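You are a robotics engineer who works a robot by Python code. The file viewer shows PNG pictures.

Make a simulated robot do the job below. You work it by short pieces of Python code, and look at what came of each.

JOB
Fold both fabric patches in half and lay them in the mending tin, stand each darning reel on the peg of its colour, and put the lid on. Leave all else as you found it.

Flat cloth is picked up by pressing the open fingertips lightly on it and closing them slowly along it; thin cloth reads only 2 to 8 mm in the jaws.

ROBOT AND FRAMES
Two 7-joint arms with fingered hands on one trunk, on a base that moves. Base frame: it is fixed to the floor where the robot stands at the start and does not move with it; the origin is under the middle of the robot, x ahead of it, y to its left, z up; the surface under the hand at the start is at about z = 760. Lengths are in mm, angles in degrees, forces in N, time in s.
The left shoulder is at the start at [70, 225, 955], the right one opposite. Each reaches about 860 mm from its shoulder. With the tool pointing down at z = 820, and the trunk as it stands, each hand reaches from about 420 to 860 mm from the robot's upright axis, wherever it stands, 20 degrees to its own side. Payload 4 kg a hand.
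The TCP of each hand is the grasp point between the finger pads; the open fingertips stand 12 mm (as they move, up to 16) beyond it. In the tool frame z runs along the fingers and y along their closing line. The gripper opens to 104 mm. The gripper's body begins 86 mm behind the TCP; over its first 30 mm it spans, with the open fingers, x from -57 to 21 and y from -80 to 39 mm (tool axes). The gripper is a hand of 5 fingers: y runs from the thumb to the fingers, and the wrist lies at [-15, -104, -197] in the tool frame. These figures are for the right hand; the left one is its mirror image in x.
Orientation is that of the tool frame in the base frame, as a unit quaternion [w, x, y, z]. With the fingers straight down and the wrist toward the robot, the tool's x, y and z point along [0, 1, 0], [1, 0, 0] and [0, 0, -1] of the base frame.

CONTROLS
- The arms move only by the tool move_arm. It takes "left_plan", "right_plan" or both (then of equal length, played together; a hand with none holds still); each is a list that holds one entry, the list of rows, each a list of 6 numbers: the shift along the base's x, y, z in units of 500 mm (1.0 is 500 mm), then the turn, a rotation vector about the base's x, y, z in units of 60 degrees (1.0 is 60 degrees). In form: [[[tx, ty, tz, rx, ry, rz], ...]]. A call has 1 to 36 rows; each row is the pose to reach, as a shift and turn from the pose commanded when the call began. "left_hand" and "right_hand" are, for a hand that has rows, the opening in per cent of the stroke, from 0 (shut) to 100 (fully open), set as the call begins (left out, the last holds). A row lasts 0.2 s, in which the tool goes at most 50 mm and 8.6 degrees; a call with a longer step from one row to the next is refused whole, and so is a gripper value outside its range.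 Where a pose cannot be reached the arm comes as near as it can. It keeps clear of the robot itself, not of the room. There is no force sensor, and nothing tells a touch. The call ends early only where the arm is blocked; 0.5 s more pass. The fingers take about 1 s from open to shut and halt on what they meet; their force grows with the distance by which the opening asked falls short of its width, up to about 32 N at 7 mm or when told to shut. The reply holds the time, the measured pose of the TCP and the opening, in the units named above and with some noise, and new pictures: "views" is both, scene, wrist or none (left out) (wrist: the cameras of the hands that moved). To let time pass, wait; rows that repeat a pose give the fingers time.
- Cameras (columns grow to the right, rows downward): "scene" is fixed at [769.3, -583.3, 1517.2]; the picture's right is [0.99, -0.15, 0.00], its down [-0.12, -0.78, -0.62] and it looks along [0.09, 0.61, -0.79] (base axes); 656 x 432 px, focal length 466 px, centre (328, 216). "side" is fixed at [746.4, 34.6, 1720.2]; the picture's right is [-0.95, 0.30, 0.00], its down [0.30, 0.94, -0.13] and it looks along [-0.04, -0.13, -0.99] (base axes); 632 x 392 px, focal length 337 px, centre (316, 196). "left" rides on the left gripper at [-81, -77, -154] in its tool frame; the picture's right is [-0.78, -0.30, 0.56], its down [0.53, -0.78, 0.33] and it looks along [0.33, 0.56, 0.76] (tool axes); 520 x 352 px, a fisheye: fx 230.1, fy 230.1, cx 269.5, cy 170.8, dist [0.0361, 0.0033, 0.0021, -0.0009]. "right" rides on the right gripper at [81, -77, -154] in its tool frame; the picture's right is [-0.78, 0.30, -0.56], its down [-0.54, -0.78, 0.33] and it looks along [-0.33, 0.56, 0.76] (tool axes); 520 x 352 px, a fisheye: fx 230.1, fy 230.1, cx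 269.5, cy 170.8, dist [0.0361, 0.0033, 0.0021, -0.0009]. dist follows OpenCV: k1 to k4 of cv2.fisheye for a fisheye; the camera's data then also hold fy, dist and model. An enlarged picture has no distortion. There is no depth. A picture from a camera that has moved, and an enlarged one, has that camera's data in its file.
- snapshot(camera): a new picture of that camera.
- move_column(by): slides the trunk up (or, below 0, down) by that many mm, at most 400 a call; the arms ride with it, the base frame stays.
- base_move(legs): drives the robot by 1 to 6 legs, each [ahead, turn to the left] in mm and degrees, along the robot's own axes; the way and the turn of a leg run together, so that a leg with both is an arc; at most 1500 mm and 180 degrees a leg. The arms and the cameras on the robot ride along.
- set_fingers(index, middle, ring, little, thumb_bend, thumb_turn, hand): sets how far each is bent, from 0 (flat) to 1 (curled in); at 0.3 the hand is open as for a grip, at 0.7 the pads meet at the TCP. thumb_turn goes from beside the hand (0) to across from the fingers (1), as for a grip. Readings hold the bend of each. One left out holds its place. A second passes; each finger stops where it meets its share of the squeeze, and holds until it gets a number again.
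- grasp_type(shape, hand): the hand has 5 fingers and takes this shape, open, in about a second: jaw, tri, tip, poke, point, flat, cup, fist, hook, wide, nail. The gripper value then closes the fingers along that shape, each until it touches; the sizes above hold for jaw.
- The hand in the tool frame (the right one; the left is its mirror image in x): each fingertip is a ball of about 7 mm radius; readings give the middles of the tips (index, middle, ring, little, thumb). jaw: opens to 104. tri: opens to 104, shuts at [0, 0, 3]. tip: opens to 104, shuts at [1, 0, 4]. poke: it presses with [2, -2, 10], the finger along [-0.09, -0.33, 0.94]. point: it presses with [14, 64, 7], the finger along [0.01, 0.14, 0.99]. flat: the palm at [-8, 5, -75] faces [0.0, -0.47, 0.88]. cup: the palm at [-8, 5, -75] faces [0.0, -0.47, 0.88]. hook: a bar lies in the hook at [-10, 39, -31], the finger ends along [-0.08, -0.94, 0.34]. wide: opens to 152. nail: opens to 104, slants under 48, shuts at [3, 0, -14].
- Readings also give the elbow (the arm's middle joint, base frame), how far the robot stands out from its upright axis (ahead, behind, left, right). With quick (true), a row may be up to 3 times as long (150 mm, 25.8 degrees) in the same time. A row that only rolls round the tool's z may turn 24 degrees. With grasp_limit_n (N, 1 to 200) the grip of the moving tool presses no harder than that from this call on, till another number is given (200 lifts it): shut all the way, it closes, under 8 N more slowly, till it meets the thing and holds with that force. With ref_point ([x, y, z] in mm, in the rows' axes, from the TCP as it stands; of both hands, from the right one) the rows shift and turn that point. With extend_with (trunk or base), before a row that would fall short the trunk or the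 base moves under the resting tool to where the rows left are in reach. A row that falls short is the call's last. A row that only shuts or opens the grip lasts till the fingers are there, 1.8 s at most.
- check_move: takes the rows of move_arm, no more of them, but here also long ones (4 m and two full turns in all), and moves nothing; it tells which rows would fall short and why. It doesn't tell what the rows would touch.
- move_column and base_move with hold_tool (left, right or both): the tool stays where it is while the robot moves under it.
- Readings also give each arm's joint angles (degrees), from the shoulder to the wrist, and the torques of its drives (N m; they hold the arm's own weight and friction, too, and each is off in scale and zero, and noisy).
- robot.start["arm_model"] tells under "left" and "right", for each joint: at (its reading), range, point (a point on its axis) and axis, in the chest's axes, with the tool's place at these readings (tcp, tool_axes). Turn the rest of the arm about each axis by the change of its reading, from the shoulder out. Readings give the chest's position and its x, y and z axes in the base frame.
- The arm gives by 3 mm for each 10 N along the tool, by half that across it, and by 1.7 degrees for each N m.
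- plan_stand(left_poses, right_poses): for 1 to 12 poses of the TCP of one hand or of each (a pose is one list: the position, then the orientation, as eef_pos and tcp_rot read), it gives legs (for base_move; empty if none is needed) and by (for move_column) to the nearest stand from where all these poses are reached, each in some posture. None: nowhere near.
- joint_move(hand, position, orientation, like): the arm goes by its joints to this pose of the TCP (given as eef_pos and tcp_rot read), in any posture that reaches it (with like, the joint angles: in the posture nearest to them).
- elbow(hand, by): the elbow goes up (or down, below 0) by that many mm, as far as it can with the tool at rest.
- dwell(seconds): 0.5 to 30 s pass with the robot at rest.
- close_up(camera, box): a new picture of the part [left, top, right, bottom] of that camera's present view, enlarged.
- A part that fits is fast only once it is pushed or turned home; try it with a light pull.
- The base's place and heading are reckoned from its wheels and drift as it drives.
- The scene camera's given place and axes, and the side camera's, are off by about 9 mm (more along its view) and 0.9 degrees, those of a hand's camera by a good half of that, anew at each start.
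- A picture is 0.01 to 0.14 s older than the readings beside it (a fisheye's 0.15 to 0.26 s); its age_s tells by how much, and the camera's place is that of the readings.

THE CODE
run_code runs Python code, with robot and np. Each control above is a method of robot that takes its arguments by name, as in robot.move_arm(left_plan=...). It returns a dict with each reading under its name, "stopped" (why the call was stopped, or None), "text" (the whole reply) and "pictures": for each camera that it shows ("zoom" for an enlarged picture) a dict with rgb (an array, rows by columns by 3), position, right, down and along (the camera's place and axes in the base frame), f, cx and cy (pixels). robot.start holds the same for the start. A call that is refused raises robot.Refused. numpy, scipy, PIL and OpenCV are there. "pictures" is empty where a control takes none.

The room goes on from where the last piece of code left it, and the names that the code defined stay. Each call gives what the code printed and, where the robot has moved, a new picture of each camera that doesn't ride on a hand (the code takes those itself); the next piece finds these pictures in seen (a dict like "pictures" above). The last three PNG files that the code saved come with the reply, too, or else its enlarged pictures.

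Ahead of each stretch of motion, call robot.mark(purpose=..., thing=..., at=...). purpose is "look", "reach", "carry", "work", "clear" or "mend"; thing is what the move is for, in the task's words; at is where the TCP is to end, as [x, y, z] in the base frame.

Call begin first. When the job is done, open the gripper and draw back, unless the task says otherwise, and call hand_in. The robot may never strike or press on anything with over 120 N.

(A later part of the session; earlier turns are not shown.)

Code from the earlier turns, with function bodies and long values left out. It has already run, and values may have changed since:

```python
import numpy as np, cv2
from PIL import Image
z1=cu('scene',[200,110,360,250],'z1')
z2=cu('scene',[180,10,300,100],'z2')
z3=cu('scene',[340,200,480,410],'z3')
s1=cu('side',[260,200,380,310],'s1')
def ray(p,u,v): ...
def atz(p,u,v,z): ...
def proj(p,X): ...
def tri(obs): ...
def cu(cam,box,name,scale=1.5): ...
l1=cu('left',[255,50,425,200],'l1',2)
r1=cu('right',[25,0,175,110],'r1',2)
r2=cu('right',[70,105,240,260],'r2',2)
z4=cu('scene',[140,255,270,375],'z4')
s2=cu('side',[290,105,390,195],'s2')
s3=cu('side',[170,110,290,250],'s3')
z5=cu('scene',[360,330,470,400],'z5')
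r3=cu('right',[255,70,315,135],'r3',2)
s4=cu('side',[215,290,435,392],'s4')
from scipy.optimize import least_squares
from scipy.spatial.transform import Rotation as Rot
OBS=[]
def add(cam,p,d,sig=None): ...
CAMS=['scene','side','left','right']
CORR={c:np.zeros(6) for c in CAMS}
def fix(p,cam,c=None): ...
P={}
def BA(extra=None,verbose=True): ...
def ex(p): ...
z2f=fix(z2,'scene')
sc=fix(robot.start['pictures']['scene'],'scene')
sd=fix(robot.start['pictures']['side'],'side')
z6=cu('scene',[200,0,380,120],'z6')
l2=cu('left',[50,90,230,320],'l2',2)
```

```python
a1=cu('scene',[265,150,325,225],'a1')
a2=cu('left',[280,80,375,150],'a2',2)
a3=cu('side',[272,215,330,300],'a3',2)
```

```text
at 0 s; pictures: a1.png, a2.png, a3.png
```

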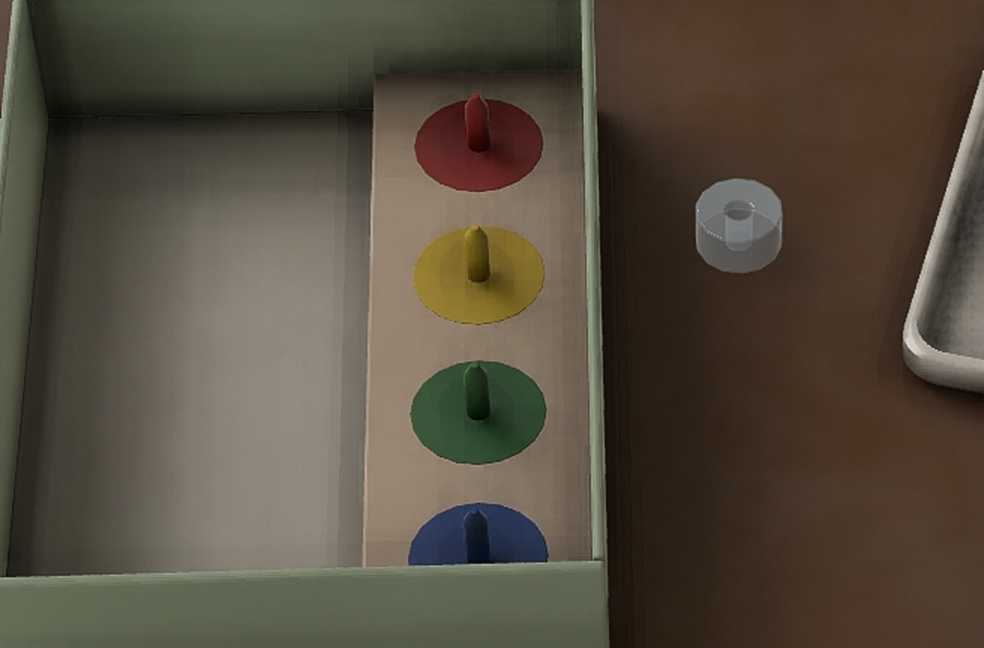

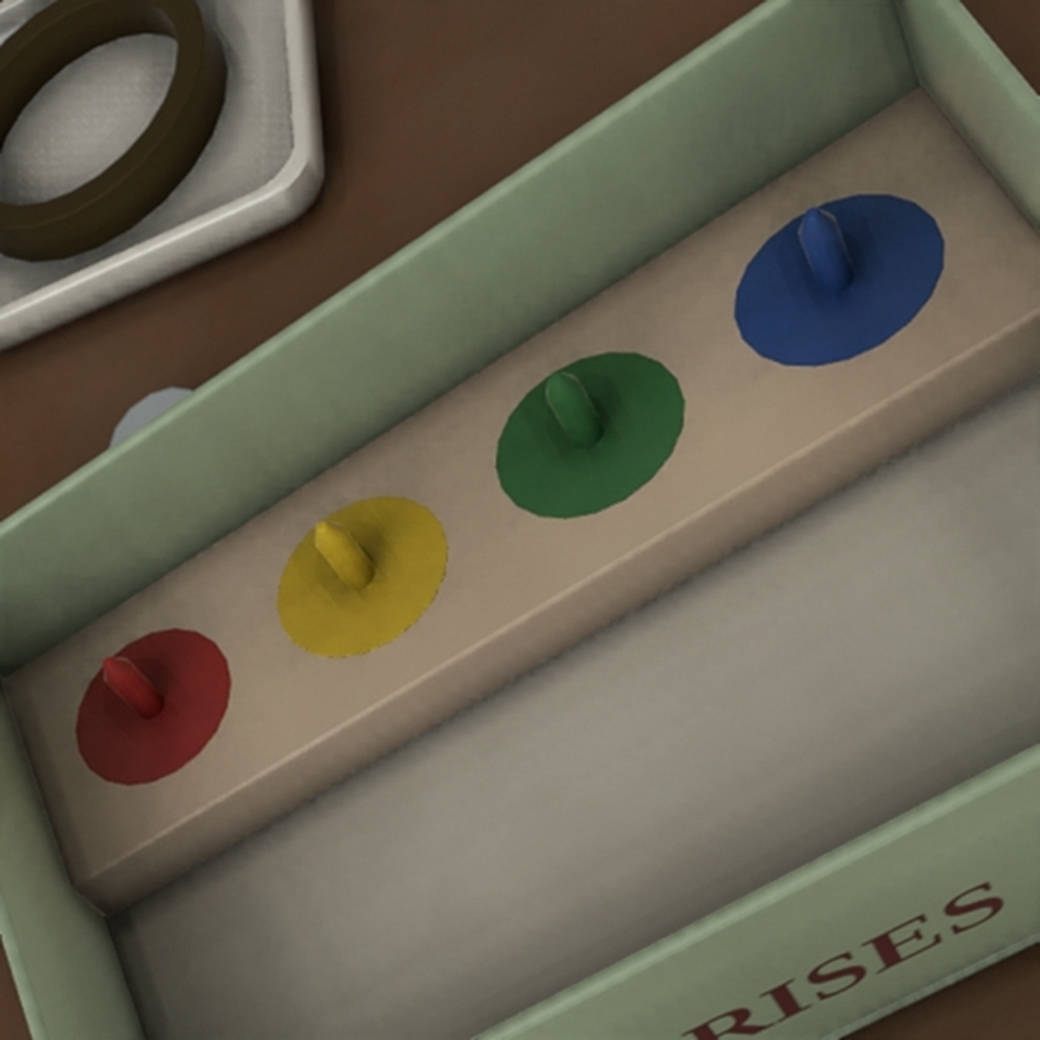

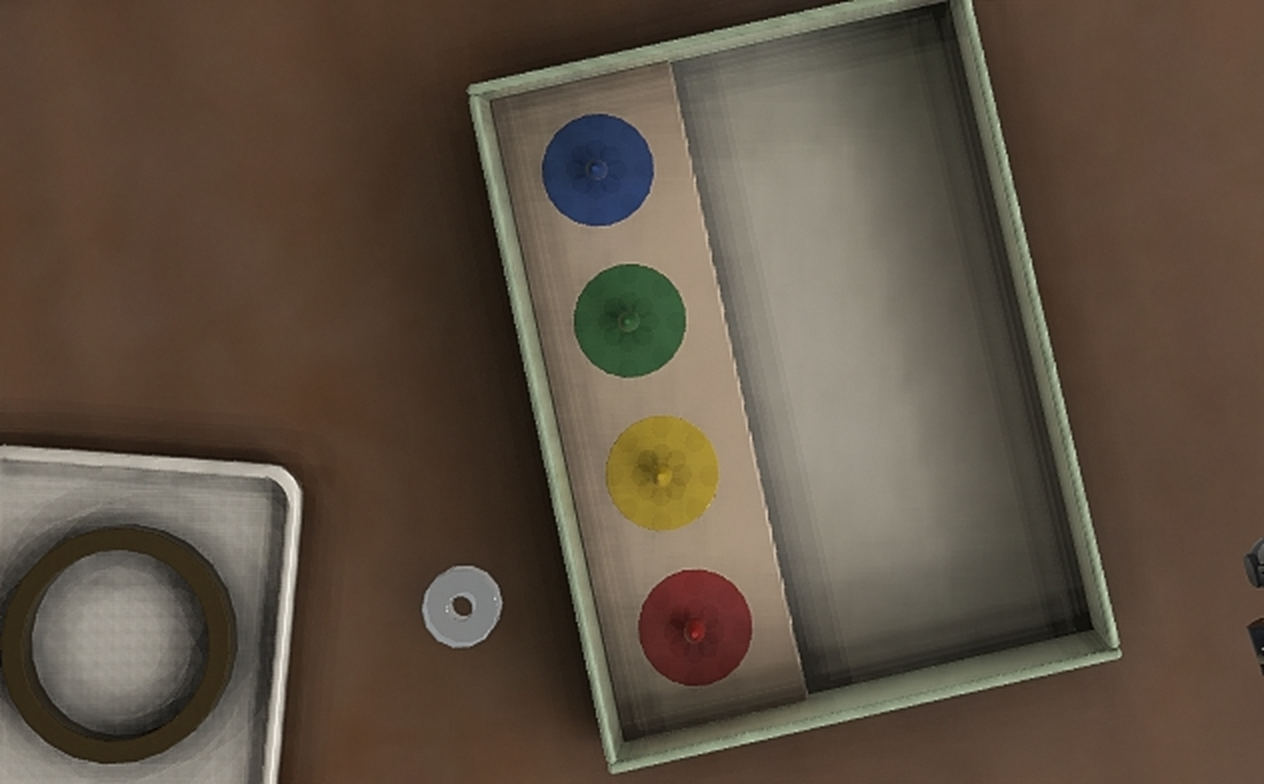

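```python
a1f,a2f,a3f=fix(a1,'scene'),fix(a2,'left'),fix(a3,'side')
for n,A,B,C in [('R',(475.5,95),(111,660),(695,630)),('Y',(476,226),(323,523),(662,477)),('G',(475.5,363),(558,374),(628,322)),('B',(475.5,511),(815,210),(596,170))]:
    print(n,tri([(a1f,*A),(a2f,*B),(a3f,*C)]))
tc=np.mean([P[k] for k in ['tNL','tNR','tFL','tFR']],0)
ey=(P['tNL']+P['tFL']-P['tNR']-P['tFR']);ey[2]=0;ey/=np.linalg.norm(ey);ex_=np.cross(ey,[0,0,1])
def tin(X): return np.array([(X-tc)@ex_,(X-tc)@ey,X[2]])
print(tc,np.degrees(np.arctan2(ex_[1],ex_[0])))
for k in ['tNL','tNR','tFL','tFR','dR','dY','dG','dB']: print(k,tin(P[k]))
print('bar',[tin(atz(a3f,u,v,779.5)) for u,v in [(670,62),(807,697),(491,99),(624,740)]])
print('floor',tin(tri([(a1f,373,110),(a2f,105,915)])[0]),tin(tri([(a1f,49,117),(a3f,1089,630)])[0]))
z5f=fix(z5,'scene');r3f=fix(r3,'right')
print('reel dia',np.linalg.norm(atz(z5f,153,428,784.8)-atz(z5f,305,431,784.8)),'hole',np.linalg.norm(atz(z5f,206.5,428,784.8)-atz(z5f,251.5,429,784.8)),'peg',np.linalg.norm(atz(a1f,465.5,265,785)-atz(a1f,489.5,265,785)))
for z in (758,760,762): print(z,np.linalg.norm((atz(r3f,385,830,z)-P['rB'])[:2]),np.linalg.norm((atz(z5f,219,549,z)-P['rB'])[:2]))
print('plug',tri([(fix(z3,'scene'),447,130),(fix(s3,'side'),198,302)]))
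print('chair',atz(sc,12,168,0),atz(sc,25,142,0),atz(sd,585,292,0))
AM=robot.start['arm_model']
def fk(hand,q):
    m=AM[hand];R=np.eye(3);t=np.zeros(3);pts=[]
    for a0,pt,ax,qi in zip(m['at'],m['point'],m['axis'],q):
        pt=np.array(pt);ax=np.array(ax)/np.linalg.norm(ax)
        pts.append(R@pt+t)
        Ri=Rot.from_rotvec(ax*np.radians(qi-a0)).as_matrix()
        t=t+R@(pt-Ri@pt);R=R@Ri
    return R@np.array(m['tcp'])+t,R@np.array(m['tool_axes']).T,pts
R0=np.array([[0,1,0],[1,0,0],[0,0,-1.]]).T
def ori(yaw,tilt=0,roll=0):
    # yaw about base z; tilt about tool x; roll about tool y
    return Rot.from_euler('z',yaw,degrees=True).as_matrix()@R0@Rot.from_euler('x',tilt,degrees=True).as_matrix()@Rot.from_euler('y',roll,degrees=True).as_matrix()
def ik(hand,pos,R,stand,q0=None,h=955.9):
    Rb=Rot.from_euler('z',stand[2],degrees=True).as_matrix()
    pc=Rb.T@(np.array(pos,float)-[stand[0],stand[1],h]);Rc=Rb.T@R
    rg=np.array(AM[hand]['range']);q0=np.clip(np.array(AM[hand]['at'] if q0 is None else q0),rg[:,0]+1,rg[:,1]-1)
    def f(q):
        p,Rr,_=fk(hand,q)
        return np.r_[p-pc,Rot.from_matrix(Rr@Rc.T).as_rotvec()*300,(q-q0)*0.004]
    s=least_squares(f,q0,bounds=(rg[:,0],rg[:,1]))
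    return s.x,np.linalg.norm(s.fun[:6])
T=[('left','blueP',[687,700,772],-5),('left','redP',[671,530,772],-15),('left','tin',[745,100,780],-5),('left','tin',[740,40,780],-5),
('right','rY',[1015,-127,780],-10),('right','rR',[996,-326,780],-22),('right','rB',[901,-357,780],-25),('right','rG',[829,237,780],35),
('right','pB',[785,0,810],-50),('right','pR',[798,136,810],40),('right','pY',[794,90,810],40),('right','lid',[607,-192,790],-5),('right','lid2',[748,72,835],-4)]
for st in [(170,110,25),(170,60,18),(175,150,25)]:
    print(st)
    for h,n,p,y in T:
        q,e=ik(h,p,ori(y),st);print('  ',n,np.round(q).astype(int),round(e,1))
```

```text
R (array([797.6, 134.8, 798.1]), [0.6, 0.4, 0.5])
Y (array([793.6,  90.1, 797.7]), [0.3, 0.2, 0.4])
G (array([789.3,  44.7, 797.8]), [0.2, 0.3, 0.2])
B (array([785. ,  -0.6, 797.4]), [0.3, 0.5, 0.7])
[748.2  71.6 813. ] -5.493469889364546
tNL [-73.9  98.3 813.1]
tNR [-73.9 -98.2 813.1]
tFL [ 73.9  98.  812.9]
tFR [ 73.9 -98.1 813.1]
dR [ 43.4  68.7 779.7]
dY [ 43.5  22.8 779.7]
dG [ 43.4 -22.7 779.6]
dB [ 43.5 -68.5 779.6]
bar [array([ 15.7, -95.2, 779.5]), array([ 15.9,  95. , 779.5]), array([ 70.5, -96. , 779.5]), array([ 70.8,  95.4, 779.5])]
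floor [ 15.   95.3 767. ] [-70.8  96.1 766. ]
reel dia 27.450761262107484 hole 8.126893828340846 peg 6.045615166426548
758 10.851046728603231 12.874094834637747
760 12.36973616454039 13.51391305705581
762 14.090459400546608 14.157859817499064
plug (array([1059.8, -222.4,  880.9]), [0.0, 0.0])
chair [-430.4 1053.2    0. ] [-416.  1223.5    0. ] [-450.4  682.4    0. ]
(170, 110, 25)
   blueP [ 68  30 -29  54  58 -80 -25] 0.0
   redP [ 58  29 -33  87  59 -85  -7] 0.0
   tin [ 71 -21 -62  69  32 -87  43] 0.0
   tin [ 93 -23 -90  63  61 -70  62] 6.9
   rY [  76   55  -57   55 -128   71 -148] 0.0
   rR [  76   65  -55   41 -123   65 -159] 0.0
   rB [  72   89  -67   72 -114   64 -142] 0.0
   rG [  73   35  -61   89 -127   79 -144] 0.0
   pB [  97   57  -90  109 -117  115  -62] 0.0
   pR [  70   53  -54  105 -116   80 -150] 0.0
   pY [  68   62  -53  108 -111   77 -153] 0.0
   lid [ 132  130 -103  144 -114   96 -142] 12.4
   lid2 [  74   55  -55  121 -127  110 -102] 0.0
(170, 60, 18)
   blueP [ 67  40 -24  49  61 -80 -33] 0.0
   redP [ 52  40 -24  87  62 -86 -12] 0.0
   tin [ 68  -5 -58  83  33 -92  44] 0.0
   tin [ 69 -13 -61  77  30 -92  48] 0.0
   rY [  81   37  -61   46 -132   70 -146] 0.0
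   rR [  80   52  -58   42 -129   67 -152] 0.0
   rB [  69   74  -58   75 -124   72 -136] 0.0
   rG [  78   17  -65   73 -129   76 -146] 0.0
   pB [  96   38  -89   97 -117  115  -61] 0.0
   pR [  75   34  -59   94 -121   81 -150] 0.0
   pY [  73   41  -57   99 -118   80 -152] 0.0
   lid [ 139  106 -122  144 -115   92 -120] 22.0
   lid2 [  78   36  -61  110 -132  111 -102] 0.0
(175, 150, 25)
   blueP [ 63  32 -30  66  58 -81 -17] 0.0
   redP [ 57  28 -36  93  57 -86   0] 0.0
   tin [ 80 -23 -74  64  43 -81  53] 0.0
   tin [ 93 -23 -90  67  59 -69  66] 33.2
   rY [  75   59  -56   55 -126   69 -152] 0.0
   rR [  78   65  -54   33 -122   63 -168] 0.0
   rB [  72   90  -68   67 -110   61 -149] 0.0
   rG [  71   42  -59   95 -125   79 -144] 0.0
   pB [  94   64  -86  112 -119  115  -66] 0.0
   pR [  68   61  -53  108 -112   77 -152] 0.0
   pY [  68   69  -54  111 -107   73 -156] 0.0
   lid [ 103  136  -87  143 -108   75 -143] 0.0
   lid2 [  73   64  -54  125 -123  106 -104] 0.0
at 0 s; pictures: none, as the robot has not moved
```

```python
for z in (0,150,300): print(z,atz(sd,404,185,z),atz(sd,470,124,z),atz(sd,474,240,z))
z6f,l2f=fix(z6,'scene'),fix(l2,'left')
print('machine top front corner',tri([(z6f,402,72),(l2f,578,258)]),'wheel mark',tri([(z6f,539,210),(l2f,704,182)]),'knob~',tri([(z6f,392,178),(l2f,660,385)]))
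r2f=fix(r2,'right');print('handle',[atz(r2f,175,805,z) for z in (700,660)],'edge',atz(r2f,200,755,760))
for st in [(160,0,0)]:
    for h,n,p,y in T[:4]+[('left','rG',[829,237,780],0),('left','pG',[789,45,810],-45)]:
        q,e=ik(h,p,ori(y),st);print('  ',n,np.round(q).astype(int),round(e,1))
for st in [(160,0,22)]:
    for h,n,p,y in T[4:]+[('right','lid',[607,-192,790],35)]:
        q,e=ik(h,p,ori(y),st);print('  ',n,np.round(q).astype(int),round(e,1))
b1=cu('side',[370,110,530,260],'b1')
```

```text
0 [218.7 -99.8   0. ] [-226.7 -300.     0. ] [-21.3 274.5   0. ]
150 [264.8 -87.7 150. ] [-141.7 -270.4  150. ] [ 45.7 253.8 150. ]
300 [310.8 -75.6 300. ] [ -56.8 -240.9  300. ] [112.7 233.2 300. ]
machine top front corner (array([ 788.3,  354.6, 1021.1]), [1.3, 1.3]) wheel mark (array([836.4, 314.5, 984.1]), [0.5, 0.5]) knob~ (array([780.7, 420.8, 943.7]), [3.8, 3.8])
handle [array([ 469.3, -131.7,  700. ]), array([ 468.1, -124.1,  660. ])] edge [ 483.6 -139.7  760. ]
   blueP [ 57  63  -9  41  67 -81 -44] 0.0
   redP [ 29  49  20  88  57 -98 -26] 0.0
   tin [ 60  24 -46 104  36 -99  45] 0.0
   tin [  62   16  -51  101   32 -101   50] 0.0
   rG [ 61  32 -39  86  40 -88  29] 0.0
   pG [ 66  16 -40  82  55 -88   0] 0.0
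   rY [  81   37  -62   46 -134   72 -141] 0.0
   rR [  77   55  -58   50 -131   71 -144] 0.0
   rB [  69   76  -59   81 -125   76 -128] 0.0
   rG [  79   12  -66   64 -130   74 -146] 0.0
   pB [  97   34  -91   92 -114  115  -58] 0.0
   pR [  76   30  -60   89 -123   81 -148] 0.0
   pY [  74   38  -58   95 -121   81 -149] 0.0
   lid [ 140   94 -127  144 -114   92 -105] 32.5
   lid2 [  79   31  -62  105 -134  112 -100] 0.0
   lid [  87  109  -79  144  -98   60 -155] 0.0
at 0 s; pictures: b1.png
```

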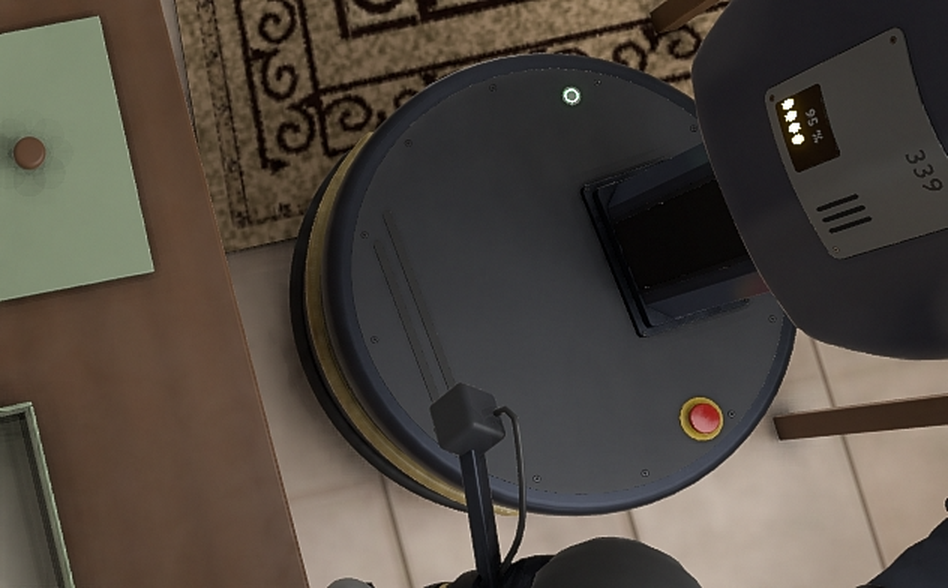

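```python
robot.mark(purpose='reach',thing='fabric patches (drive within reach)',at=[757,157,949])
r=robot.base_move(legs=[[165,0]])
print(r['text'])
```

```text
clock: 2.0
left_eef_pos: [756.0, 156.2, 950.2]
left_tcp_rot: [0.0, 0.707, 0.707, 0.0]
left_finger_gap: 103.8
left_shape: jaw
left_bend: [0.3, 0.3, 0.3, 0.3, 0.3, 0.97]
left_fingertips: [[-5.5, 57.4, 2.9], [11.0, 58.8, 4.5], [27.8, 60.4, -0.4], [43.1, 56.5, -18.1], [-0.4, -59.2, 2.1]]
left_joint angles: [79.6, 23.5, -36.9, 95.2, 45.1, -115.2, 40.3]
left_joint torques: [16.93, 0.79, 6.07, 2.44, -0.58, 0.5, -0.01]
left_elbow: [541.3, 346.7, 915.4]
right_eef_pos: [721.2, -297.5, 993.2]
right_tcp_rot: [0.0, 0.707, 0.707, 0.001]
right_finger_gap: 104.0
right_shape: jaw
right_bend: [0.3, 0.3, 0.3, 0.3, 0.3, 0.97]
right_fingertips: [[5.5, 58.0, 3.9], [-11.6, 59.4, 4.3], [-27.9, 58.7, -0.4], [-42.9, 56.3, -19.0], [-0.4, -59.1, 2.4]]
right_joint angles: [92.4, 50.8, -48.4, 96.3, -110.1, 104.9, -145.0]
right_joint torques: [9.8, -0.69, 3.62, -0.79, -0.23, -0.77, -0.09]
right_elbow: [456.7, -468.9, 976.4]
trunk travel left (down, up): [-450.0, 490.0]
robot x, y, heading: [165.8, -0.8, -0.1]
stands out: [666.0, 270.0, 423.0, 551.0]
chest position: [166.4, 0.4, 955.3]
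chest axes: [[1.0, -0.0006, 0.0004], [0.0006, 1.0, 0.0], [-0.0004, 0.0, 1.0]]
at 2 s; pictures: scene, side
```

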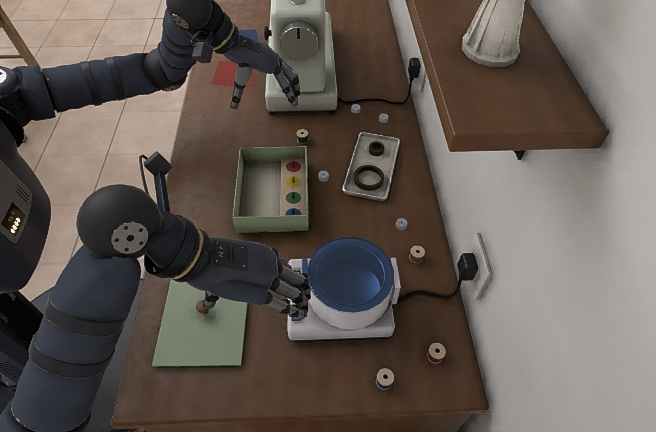

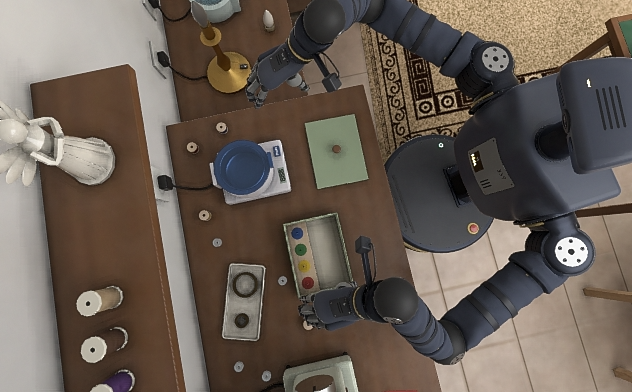

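```python
LAST=r
def snap(c,name=None,s=2):
    p=dict(robot.snapshot(camera=c)['pictures'][c])
    if name: Image.fromarray(p['rgb']).resize((p['rgb'].shape[1]*s,p['rgb'].shape[0]*s),Image.LANCZOS).save(name+'.png')
    return p
def cuw(cam,pts,name,m=12,scale=2):
    p=fix(snap(cam),cam)
    uv=np.array([proj(p,x) for x in pts]);H,W=p['rgb'].shape[:2]
    b=[max(0,uv[:,0].min()-m),max(0,uv[:,1].min()-m),min(W,uv[:,0].max()+m),min(H,uv[:,1].max()+m)]
    return cu(cam,[int(round(x)) for x in b],name,scale)
def pred(p,cam,names):
    q=fix(p,cam);print({n:np.round(proj(q,P[n]),0).tolist() for n in names})
TN=['tNL','tNR','tFL','tFR','dR','dY','dG','dB'];LN=['lNL','lNR','lFL','lFR','knob']
l3=cuw('left',[P[k] for k in TN+['rG']],'l3');pred(l3,'left',TN+['rG'])
r4=cuw('right',[P[k] for k in LN],'r4');pred(r4,'right',LN)
r5=cuw('right',[P[k] for k in ['rR','rB','rY','tc']],'r5');pred(r5,'right',['rR','rB','rY','tc'])
```

```text
{'tNL': [220.0, 702.0], 'tNR': [830.0, 546.0], 'tFL': [117.0, 394.0], 'tFR': [517.0, 197.0], 'dR': [208.0, 437.0], 'dY': [290.0, 401.0], 'dG': [381.0, 362.0], 'dB': [484.0, 317.0], 'rG': [36.0, 471.0]}
{'lNL': [185.0, 331.0], 'lNR': [667.0, 511.0], 'lFL': [562.0, 36.0], 'lFR': [859.0, 213.0], 'knob': [605.0, 260.0]}
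{'rR': [692.0, 629.0], 'rB': [675.0, 937.0], 'rY': [117.0, 131.0], 'tc': [923.0, 706.0]}
at 2 s; pictures: l3.png, r4.png, r5.png
```

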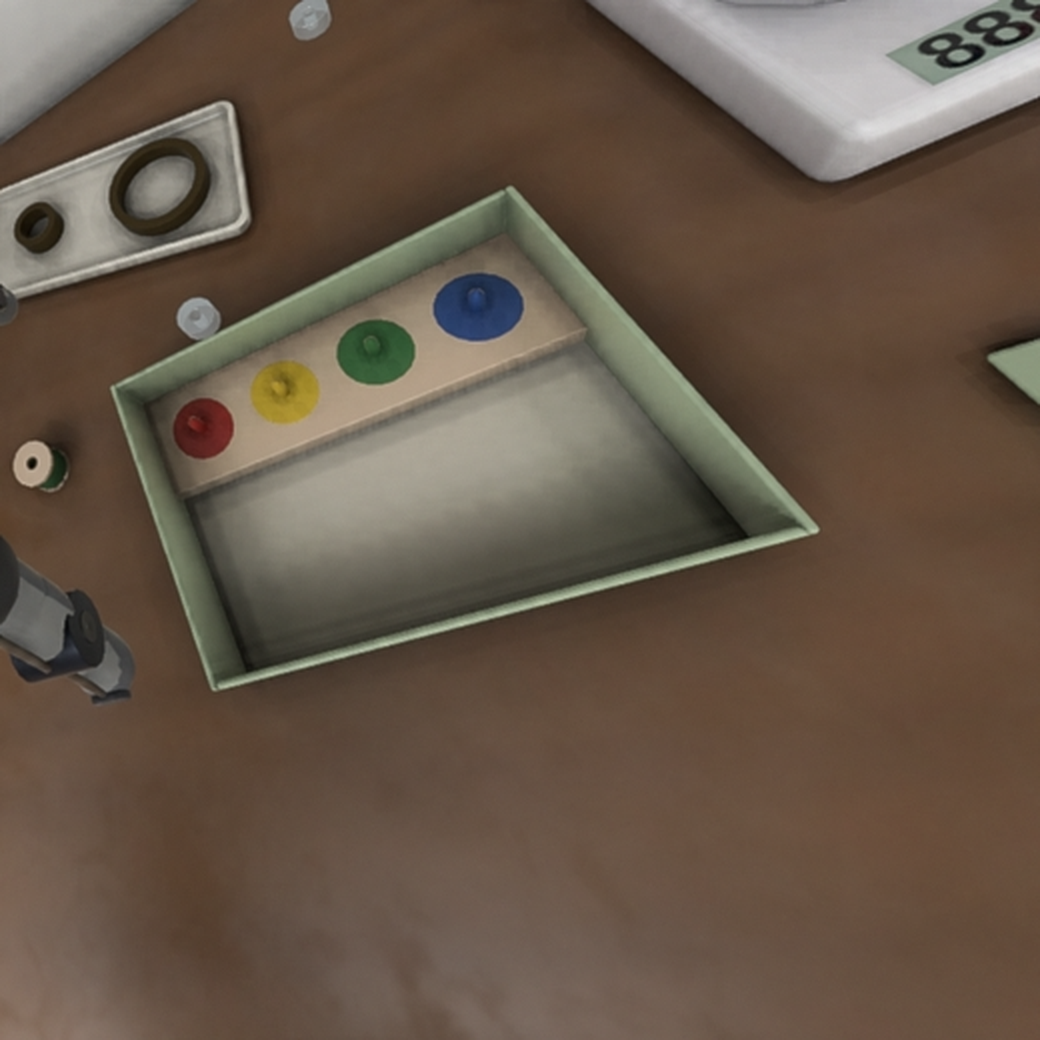

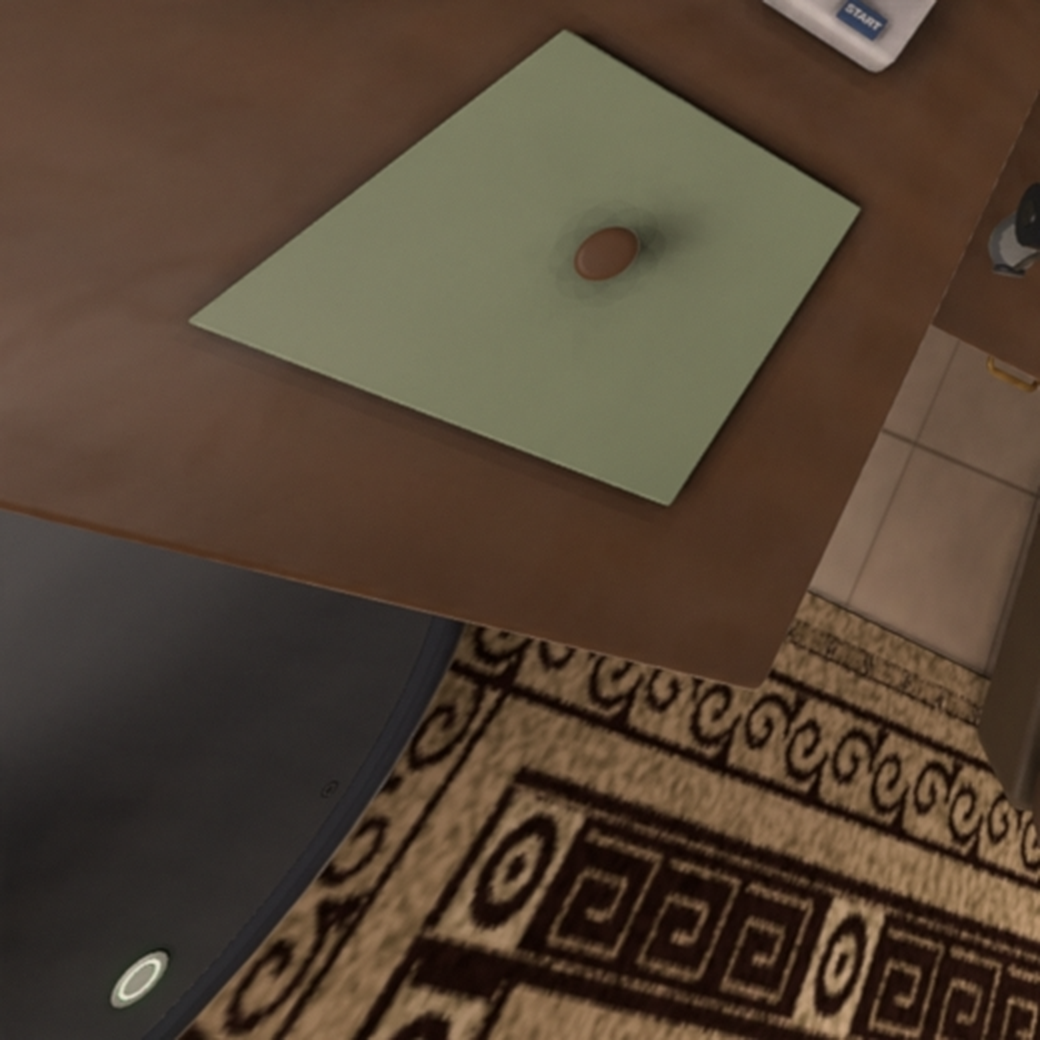

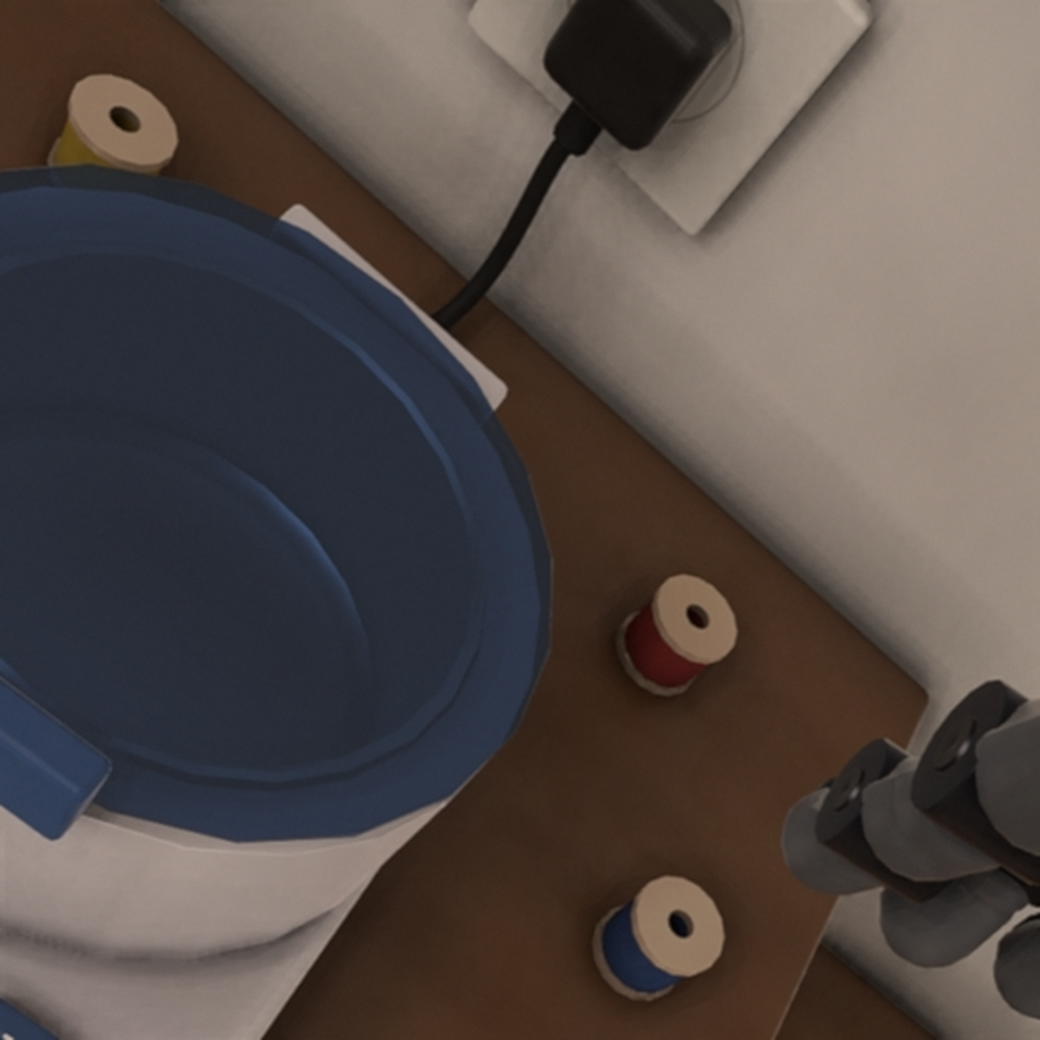

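```python
for i in range(4):
    r_=robot.snapshot(camera='left');print(r_['pictures']['left']['position'],np.round(r_['pictures']['left']['along'],4).tolist(),r_.get('left_eef_pos'))
print(r_.keys())
STAND=1
O2=[]
for o in OBS:
    o[1]['stand']=0
def add(cam,p,d,sig=None):
    q={a:b for a,b in p.items() if a!='rgb'};q.setdefault('stand',STAND)
    for k,(u,v) in d.items(): OBS.append((cam,q,k,u,v,sig))
SO={0:np.zeros(3),1:np.zeros(3)};REF=1
def fix(p,cam,c=None,so=None):
    c=CORR[cam] if c is None else c
    q=dict(p); R=np.array([p['right'],p['down'],p['along']]).T
    U,_,Vt=np.linalg.svd(R);R=U@Vt
    R2=R@Rot.from_rotvec(np.radians(c[3:])).as_matrix()
    pos=np.array(p['position'])+R@c[:3]
    if cam in('left','right'):
        s=(SO if so is None else so)[p.get('stand',STAND)]
        Rz=Rot.from_euler('z',s[2],degrees=True).as_matrix();o=np.array([160,0,0])
        pos=Rz@(pos-o)+o+[s[0],s[1],0];R2=Rz@R2
    q['position']=pos
    q['right'],q['down'],q['along']=R2.T
    return q
def BA(extra=None,verbose=True,show=None):
    from collections import Counter
    cnt=Counter(o[2] for o in OBS)
    names=sorted(n for n in cnt if cnt[n]>1)
    st=[s for s in SO if s!=REF];SO[REF]=np.zeros(3)
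    x0=np.concatenate([CORR[c] for c in CAMS]+[SO[s] for s in st]+[P[n] if n in P else tri([(fix(o[1],o[0]),o[3],o[4]) for o in OBS if o[2]==n])[0] for n in names])
    use=[o for o in OBS if o[2] in names];n0=24+3*len(st)
    groups={}
    for i,o in enumerate(use): groups.setdefault(id(o[1]),[]).append(i)
    def res(x,raw=False):
        pts={n:x[n0+3*i:n0+3*i+3] for i,n in enumerate(names)}
        so={REF:np.zeros(3)};so.update({s:x[24+3*i:27+3*i] for i,s in enumerate(st)})
        E=np.zeros((len(use),2))
        for idx in groups.values():
            cam,p=use[idx[0]][:2];q=fix(p,cam,x[6*CAMS.index(cam):][:6],so)
            X=np.array([pts[use[i][2]] for i in idx])-q['position'];uv=np.array([use[i][3:5] for i in idx],float)
            d=np.c_[(uv[:,0]-p['cx'])/p['f'],(uv[:,1]-p['cy'])/p['f'],np.ones(len(idx))]@np.array([q['right'],q['down'],q['along']])
            d/=np.linalg.norm(d,axis=1)[:,None]
            e1=np.cross(d,q['down']);e1/=np.linalg.norm(e1,axis=1)[:,None];e2=np.cross(d,e1)
            E[idx]=np.c_[(X*e1).sum(1),(X*e2).sum(1)]
        if raw: return E
        r=list((E/np.array([o[5] or .6 for o in use])[:,None]).ravel())
        for i,c in enumerate(CAMS):
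            s=np.array([5,5,15,.52,.52,.52]) if i<2 else np.array([3,3,4,.3,.3,.3])
            r+=list(x[6*i:6*i+6]/s)
        for s in st: r+=list(so[s]/[5,5,.5])
        if extra: r+=list(extra(pts))
        return np.array(r)
    s=least_squares(res,x0,loss='soft_l1',f_scale=2.5)
    for i,c in enumerate(CAMS): CORR[c]=s.x[6*i:6*i+6]
    for i,k in enumerate(st): SO[k]=s.x[24+3*i:27+3*i]
    for i,n in enumerate(names): P[n]=s.x[n0+3*i:n0+3*i+3]
    e=res(s.x,True)
    if verbose:
        for c in CAMS: print(c,np.round(CORR[c],2).tolist())
        print({k:np.round(v,2).tolist() for k,v in SO.items()})
        print({n:np.round(P[n],1).tolist() for n in names if show is None or n in show})
        print('rms',np.sqrt((e**2).mean()),[(o[0],o[2],np.round(x,1).tolist()) for o,x in zip(use,e) if np.abs(x).max()>1.2])
add('left',l3,dict(tFR=(511,186),tFL=(110,387),tNL=(214,692),tNR=(820,531),dR=(204,428),dY=(285,391.5),dG=(376,352),dB=(478,306.5),rG=(31.5,463),lFL=(987,355)))
add('right',r4,dict(lFL=(565,29),lNL=(189,320),lNR=(670,504),lFR=(861,208),knob=(606,253)))
add('right',r5,dict(rR=(696.5,616),rB=(680.5,924),rY=(124.5,118.5),tc=(927,692)))
BA(ex)
```

```text
[ 679.1   75.4 1105.6] [0.5549, 0.3329, -0.7623] None
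[ 679.1   75.4 1105.6] [0.5549, 0.3329, -0.7623] None
[ 679.1   75.4 1105.6] [0.5549, 0.3329, -0.7623] None
[ 679.1   75.4 1105.6] [0.5549, 0.3329, -0.7623] None
dict_keys(['stopped', 'text', 'taken', 'pictures'])
scene [0.8, -0.1, -29.98, -0.12, 0.32, -0.83]
side [-1.86, 3.3, -0.63, 0.1, 0.06, 0.38]
left [-0.03, 0.23, -2.2, 0.73, -0.01, -0.32]
right [-2.05, 1.34, 4.54, 0.4, -0.71, 0.46]
{0: [4.22, 1.27, -0.07], 1: [0.0, 0.0, 0.0]}
{'bFR': [819.0, -34.4, 763.8], 'bNL': [689.5, 176.9, 763.6], 'bNR': [671.0, -19.6, 763.6], 'dB': [791.2, -1.3, 781.1], 'dG': [795.5, 44.4, 781.1], 'dR': [804.5, 135.5, 781.1], 'dY': [800.1, 89.8, 781.1], 'knob': [612.1, -193.0, 790.7], 'lFL': [698.2, -104.2, 770.6], 'lFR': [673.5, -300.6, 770.5], 'lNL': [551.3, -85.8, 770.6], 'lNR': [526.8, -281.8, 770.7], 'rB': [906.9, -358.6, 786.9], 'rG': [836.1, 237.6, 786.9], 'rR': [1002.9, -327.5, 786.9], 'rY': [1022.0, -128.2, 787.0], 'tFL': [837.6, 162.6, 814.3], 'tFR': [818.5, -33.8, 814.5], 'tNL': [689.9, 176.7, 814.3], 'tNR': [670.6, -19.1, 814.3], 'tc': [1065.3, -422.0, 761.6]}
rms 0.3172748803096983 []
at 2 s; pictures: none, as the robot has not moved
```

```python
from scipy.interpolate import PchipInterpolator
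from scipy.spatial.transform import Slerp
def q2R(q): return Rot.from_quat([q[1],q[2],q[3],q[0]]).as_matrix()
CMD={}
def resync(r,hands=('left','right')):
    for h in hands: CMD[h]=(np.array(r[h+'_eef_pos'],float),q2R(r[h+'_tcp_rot']))
resync(LAST)
CMD['left']=(CMD['left'][0],ori(0));CMD['right']=(CMD['right'][0],ori(0))
def path(hand,wps,step=40,dang=7,n=None,ease=True):
    ps=[CMD[hand][0]];Rs=[CMD[hand][1]]
    for p,R in wps: ps.append(np.array(p,float));Rs.append(Rs[-1] if R is None else R)
    ps=np.array(ps);rr=Rot.from_matrix(np.array(Rs))
    d=[max(np.linalg.norm(ps[i+1]-ps[i])/step,np.degrees((rr[i+1]*rr[i].inv()).magnitude())/dang,1e-3) for i in range(len(ps)-1)]
    s=np.r_[0,np.cumsum(d)];f=PchipInterpolator(s,ps);sl=Slerp(s,rr)
    N=n or max(1,int(np.ceil(s[-1]*(1.2 if ease else 1))))
    while True:
        t=np.arange(1,N+1)/N
        if ease: t=t-0.6*np.sin(2*np.pi*t)/(2*np.pi)*0.6
        u=np.clip(t*s[-1],0,s[-1]);Pp=f(u);Rr=sl(u)
        dp=np.linalg.norm(np.diff(np.r_[ps[:1],Pp],axis=0),axis=1).max()
        al=Rot.concatenate([rr[0],Rr]);da=np.degrees((al[1:]*al[:-1].inv()).magnitude()).max()
        if dp<49 and da<8.4: break
        N+=1
    return [(Pp[i],Rr[i].as_matrix()) for i in range(N)]
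def rows(hand,poses):
    p0,R0_=CMD[hand]
    return [[list(map(float,np.r_[(p-p0)/500,np.degrees(Rot.from_matrix(R@R0_.T).as_rotvec())/60])) for p,R in poses]]
def rep(r,hand):
    p=np.array(r[hand+'_eef_pos']);R=q2R(r[hand+'_tcp_rot'])
    print(hand,'t',r['clock'],'stop',r['stopped'],'pos',p,'err',p-CMD[hand][0],'rot err',np.degrees(Rot.from_matrix(R@CMD[hand][1].T).as_rotvec()),'gap',r[hand+'_finger_gap'])
    print('  tips',r[hand+'_fingertips'],'bend',r[hand+'_bend'],'\n  q',r[hand+'_joint angles'],'tq',r[hand+'_joint torques'],'elbow',r[hand+'_elbow'])
def run(plans,grips=None,**kw):
    global LAST
    a={};N=max(len(v) for v in plans.values())
    for h,ps in plans.items():
        ps=ps+[ps[-1]]*(N-len(ps));a[h+'_plan']=rows(h,ps)
    for h,g in (grips or {}).items():
        if g is not None: a[h+'_hand']=g
    r=robot.move_arm(**a,**kw);LAST=r
    for h,ps in plans.items(): CMD[h]=ps[-1];rep(r,h)
    if r['stopped']: print(r['text'][:600])
    return r
def go(hand,wps,grip=None,step=40,dang=7,n=None,ease=True,**kw):
    return run({hand:path(hand,wps,step,dang,n,ease)},{hand:grip},**kw)
def chk(hand,wps,**kw):
    r=robot.check_move(**{hand+'_plan':rows(hand,path(hand,wps,**kw))});print(r['text'][:700])
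z2f=fix(z2,'scene');ZT=763
PC={}
for n,pts in dict(blue=[(236,97),(406,93),(414,189),(236,193)],red=[(226,243),(405,257),(379,370),(198,355)]).items():
    c=np.array([atz(z2f,u,v,ZT+1.5) for u,v in pts]);PC[n]=c;print(n,c,c.mean(0))
W=[([688,290,925],ori(-4)),([672,450,880],ori(-11)),([678,528,835],ori(-14))]
chk('left',W)
```

```text
blue [[640.9 756.8 764.5]
 [748.4 748.6 764.5]
 [748.1 639.4 764.5]
 [640.7 648.2 764.5]] [694.5 698.3 764.5]
red [[634.7 596.2 764.5]
 [739.3 569.1 764.5]
 [719.7 462.4 764.5]
 [619.3 488.8 764.5]] [678.2 529.1 764.5]
every row is in reach
left fingertips at the last pose, as now bent (base frame): [[733.0, 509.0, 832.0], [738.0, 525.0, 831.0], [743.0, 541.0, 835.0], [744.0, 557.0, 854.0], [621.0, 543.0, 833.0]]
at 2 s; pictures: scene, side
```

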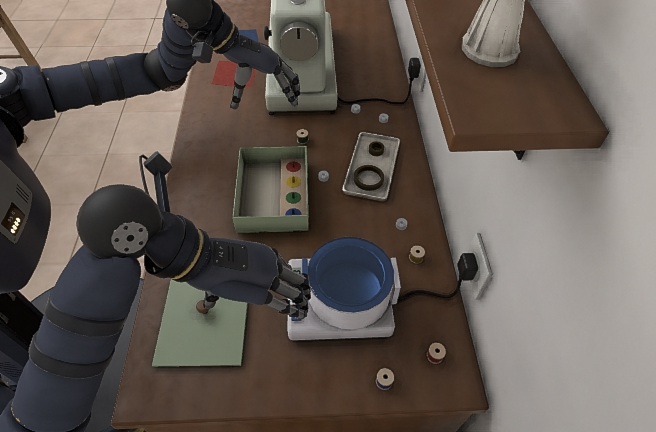

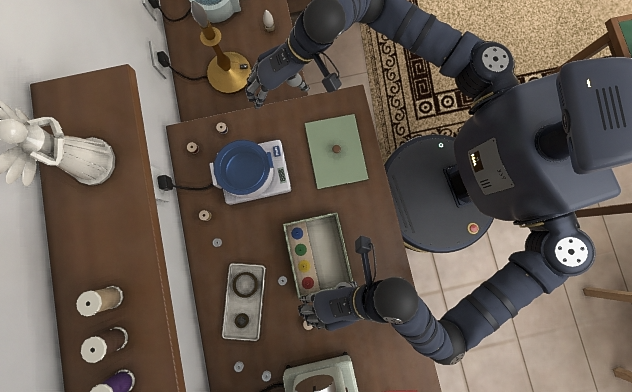

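```python
robot.mark(purpose='reach',thing='red fabric patch',at=[678,528,835])
r=go('left',W,grip=36)
l4=snap('left','l4')
l5=cuw('left',list(PC['red']),'l5',m=15)
print([np.round(proj(fix(l5,'left'),x)) for x in PC['red']])
```

```text
left t 5.1 stop None pos [679.1 529.9 834.3] err [ 1.1  1.9 -0.7] rot err [0.1 0.1 0.2] gap 38.8
  tips [[-6.4, 26.6, 4.3], [10.2, 25.9, 3.6], [26.9, 27.3, -0.8], [43.2, 28.2, -11.5], [0.2, -26.6, 2.9]] bend [0.56, 0.56, 0.55, 0.55, 0.55, 1.0] 
  q [52.6, 83.7, -35.1, 86.9, 93.3, -71.3, -13.4] tq [7.92, 9.5, 9.03, 1.6, 0.01, 0.57, 0.01] elbow [286.2, 551.1, 940.8]
[array([305., 855.]), array([162., 358.]), array([537.,  90.]), array([805., 560.])]
at 5 s; pictures: scene, side, l4.png, l5.png
```

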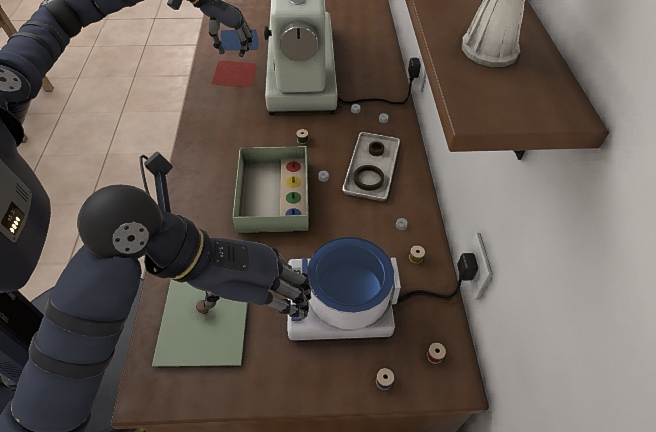

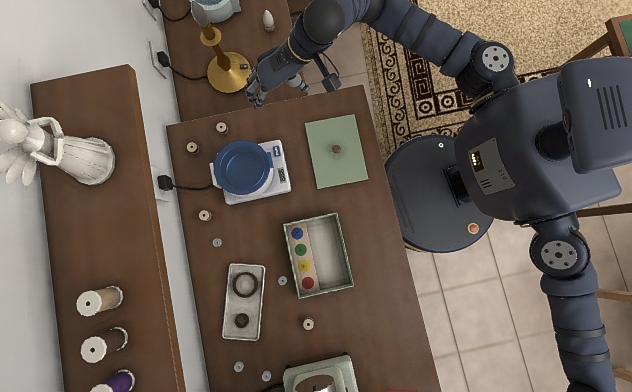

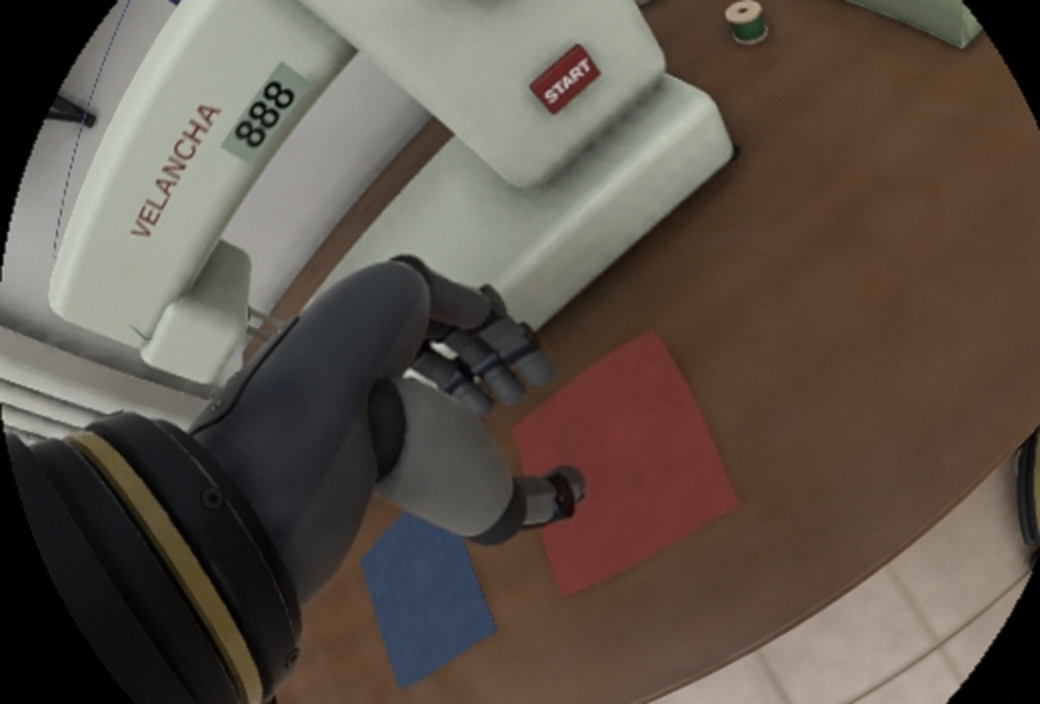

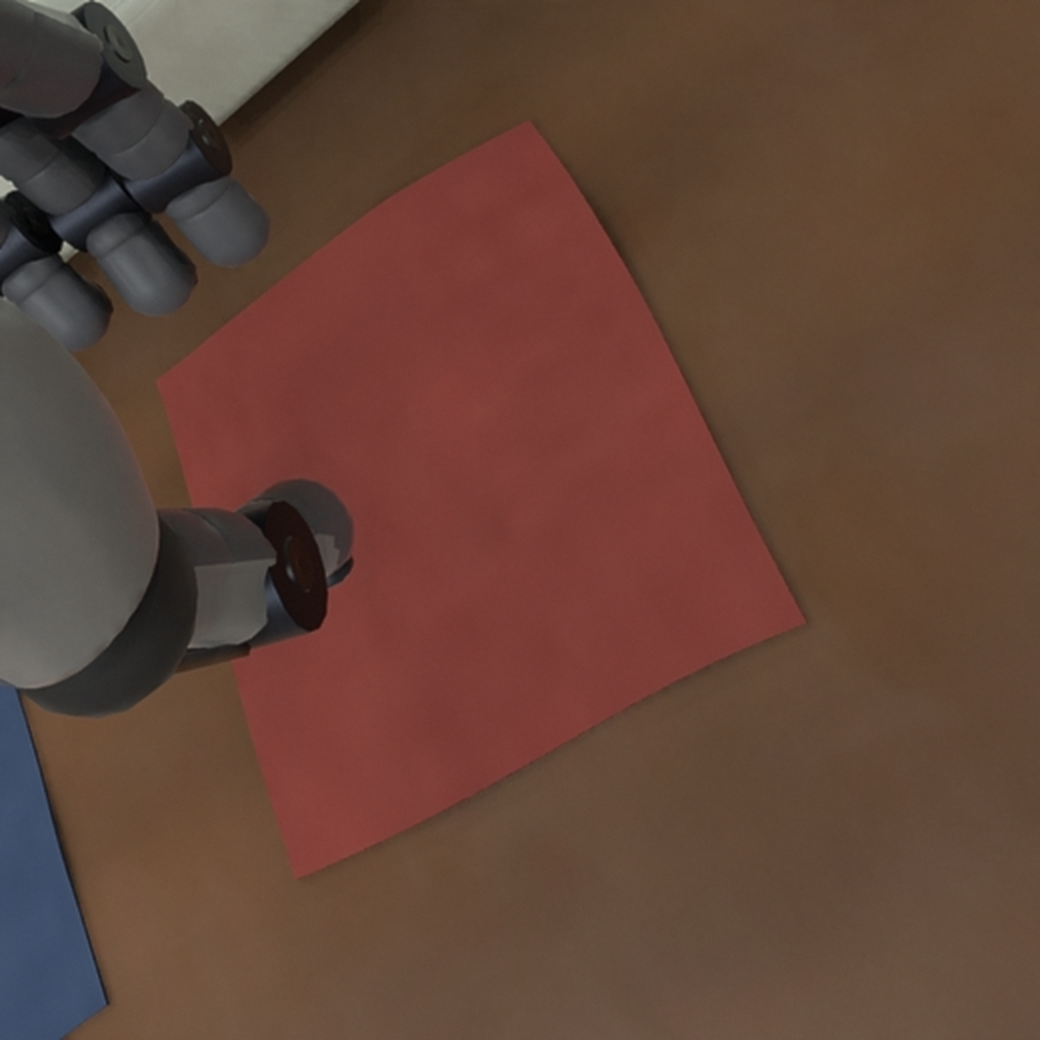

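```python
z8=cu('scene',[205,20,280,95],'z8')
l6=cuw('left',list(PC['blue']),'l6',m=8)
l7=cuw('left',[P['rG'],P['bNL']],'l7',m=14)
print(l5['position'],l6['position'],l5['f'])
def toolcam(p,hand):
    # nominal camera pose in the tool frame
    s=1 if hand=='right' else -1
    pos=np.array([81*s,-77,-154.])
    R_=q2R(LAST[hand+'_tcp_rot']);t=np.array(LAST[hand+'_eef_pos'])
    return R_.T@(p['position']-t),R_.T@np.array([p['right'],p['down'],p['along']]).T
for h in ('left','right'):
    p=robot.start['pictures'][h];R_=q2R(robot.start[h+'_tcp_rot']);t=np.array(robot.start[h+'_eef_pos'])
    print(h,R_.T@(p['position']-t),np.round(R_.T@np.array([p['right'],p['down'],p['along']]).T,4).tolist())
a,b=toolcam(l5,'left');print(a,np.round(b,4).tolist())
R_=q2R(LAST['left_tcp_rot']);t=np.array(LAST['left_eef_pos'])
for c in (np.zeros(6),None): print([np.round(proj(fix(l5,'left',c),t+R_@np.array(x))).tolist() for x in LAST['left_fingertips']])
```

```text
[584.1 470.5 988.9] [584.1 470.5 988.9] 1192.0
left [ -81.5  -77.8 -154.9] [[-0.7762, 0.5346, 0.3343], [-0.2968, -0.7775, 0.5544], [0.5564, 0.331, 0.7622]]
right [  81.1  -77.2 -155.3] [[-0.7746, -0.5363, -0.3354], [0.2967, -0.7764, 0.556], [-0.5585, 0.3312, 0.7605]]
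[ -80.2  -78.3 -154.6] [[-0.7754, 0.5367, 0.3328], [-0.2981, -0.7757, 0.5564], [0.5566, 0.3322, 0.7613]]
[[228.0, 215.0], [153.0, 266.0], [65.0, 301.0], [-44.0, 328.0], [296.0, 527.0]]
[[228.0, 228.0], [154.0, 279.0], [66.0, 312.0], [-42.0, 339.0], [293.0, 537.0]]
at 5 s; pictures: z8.png, l6.png, l7.png
```

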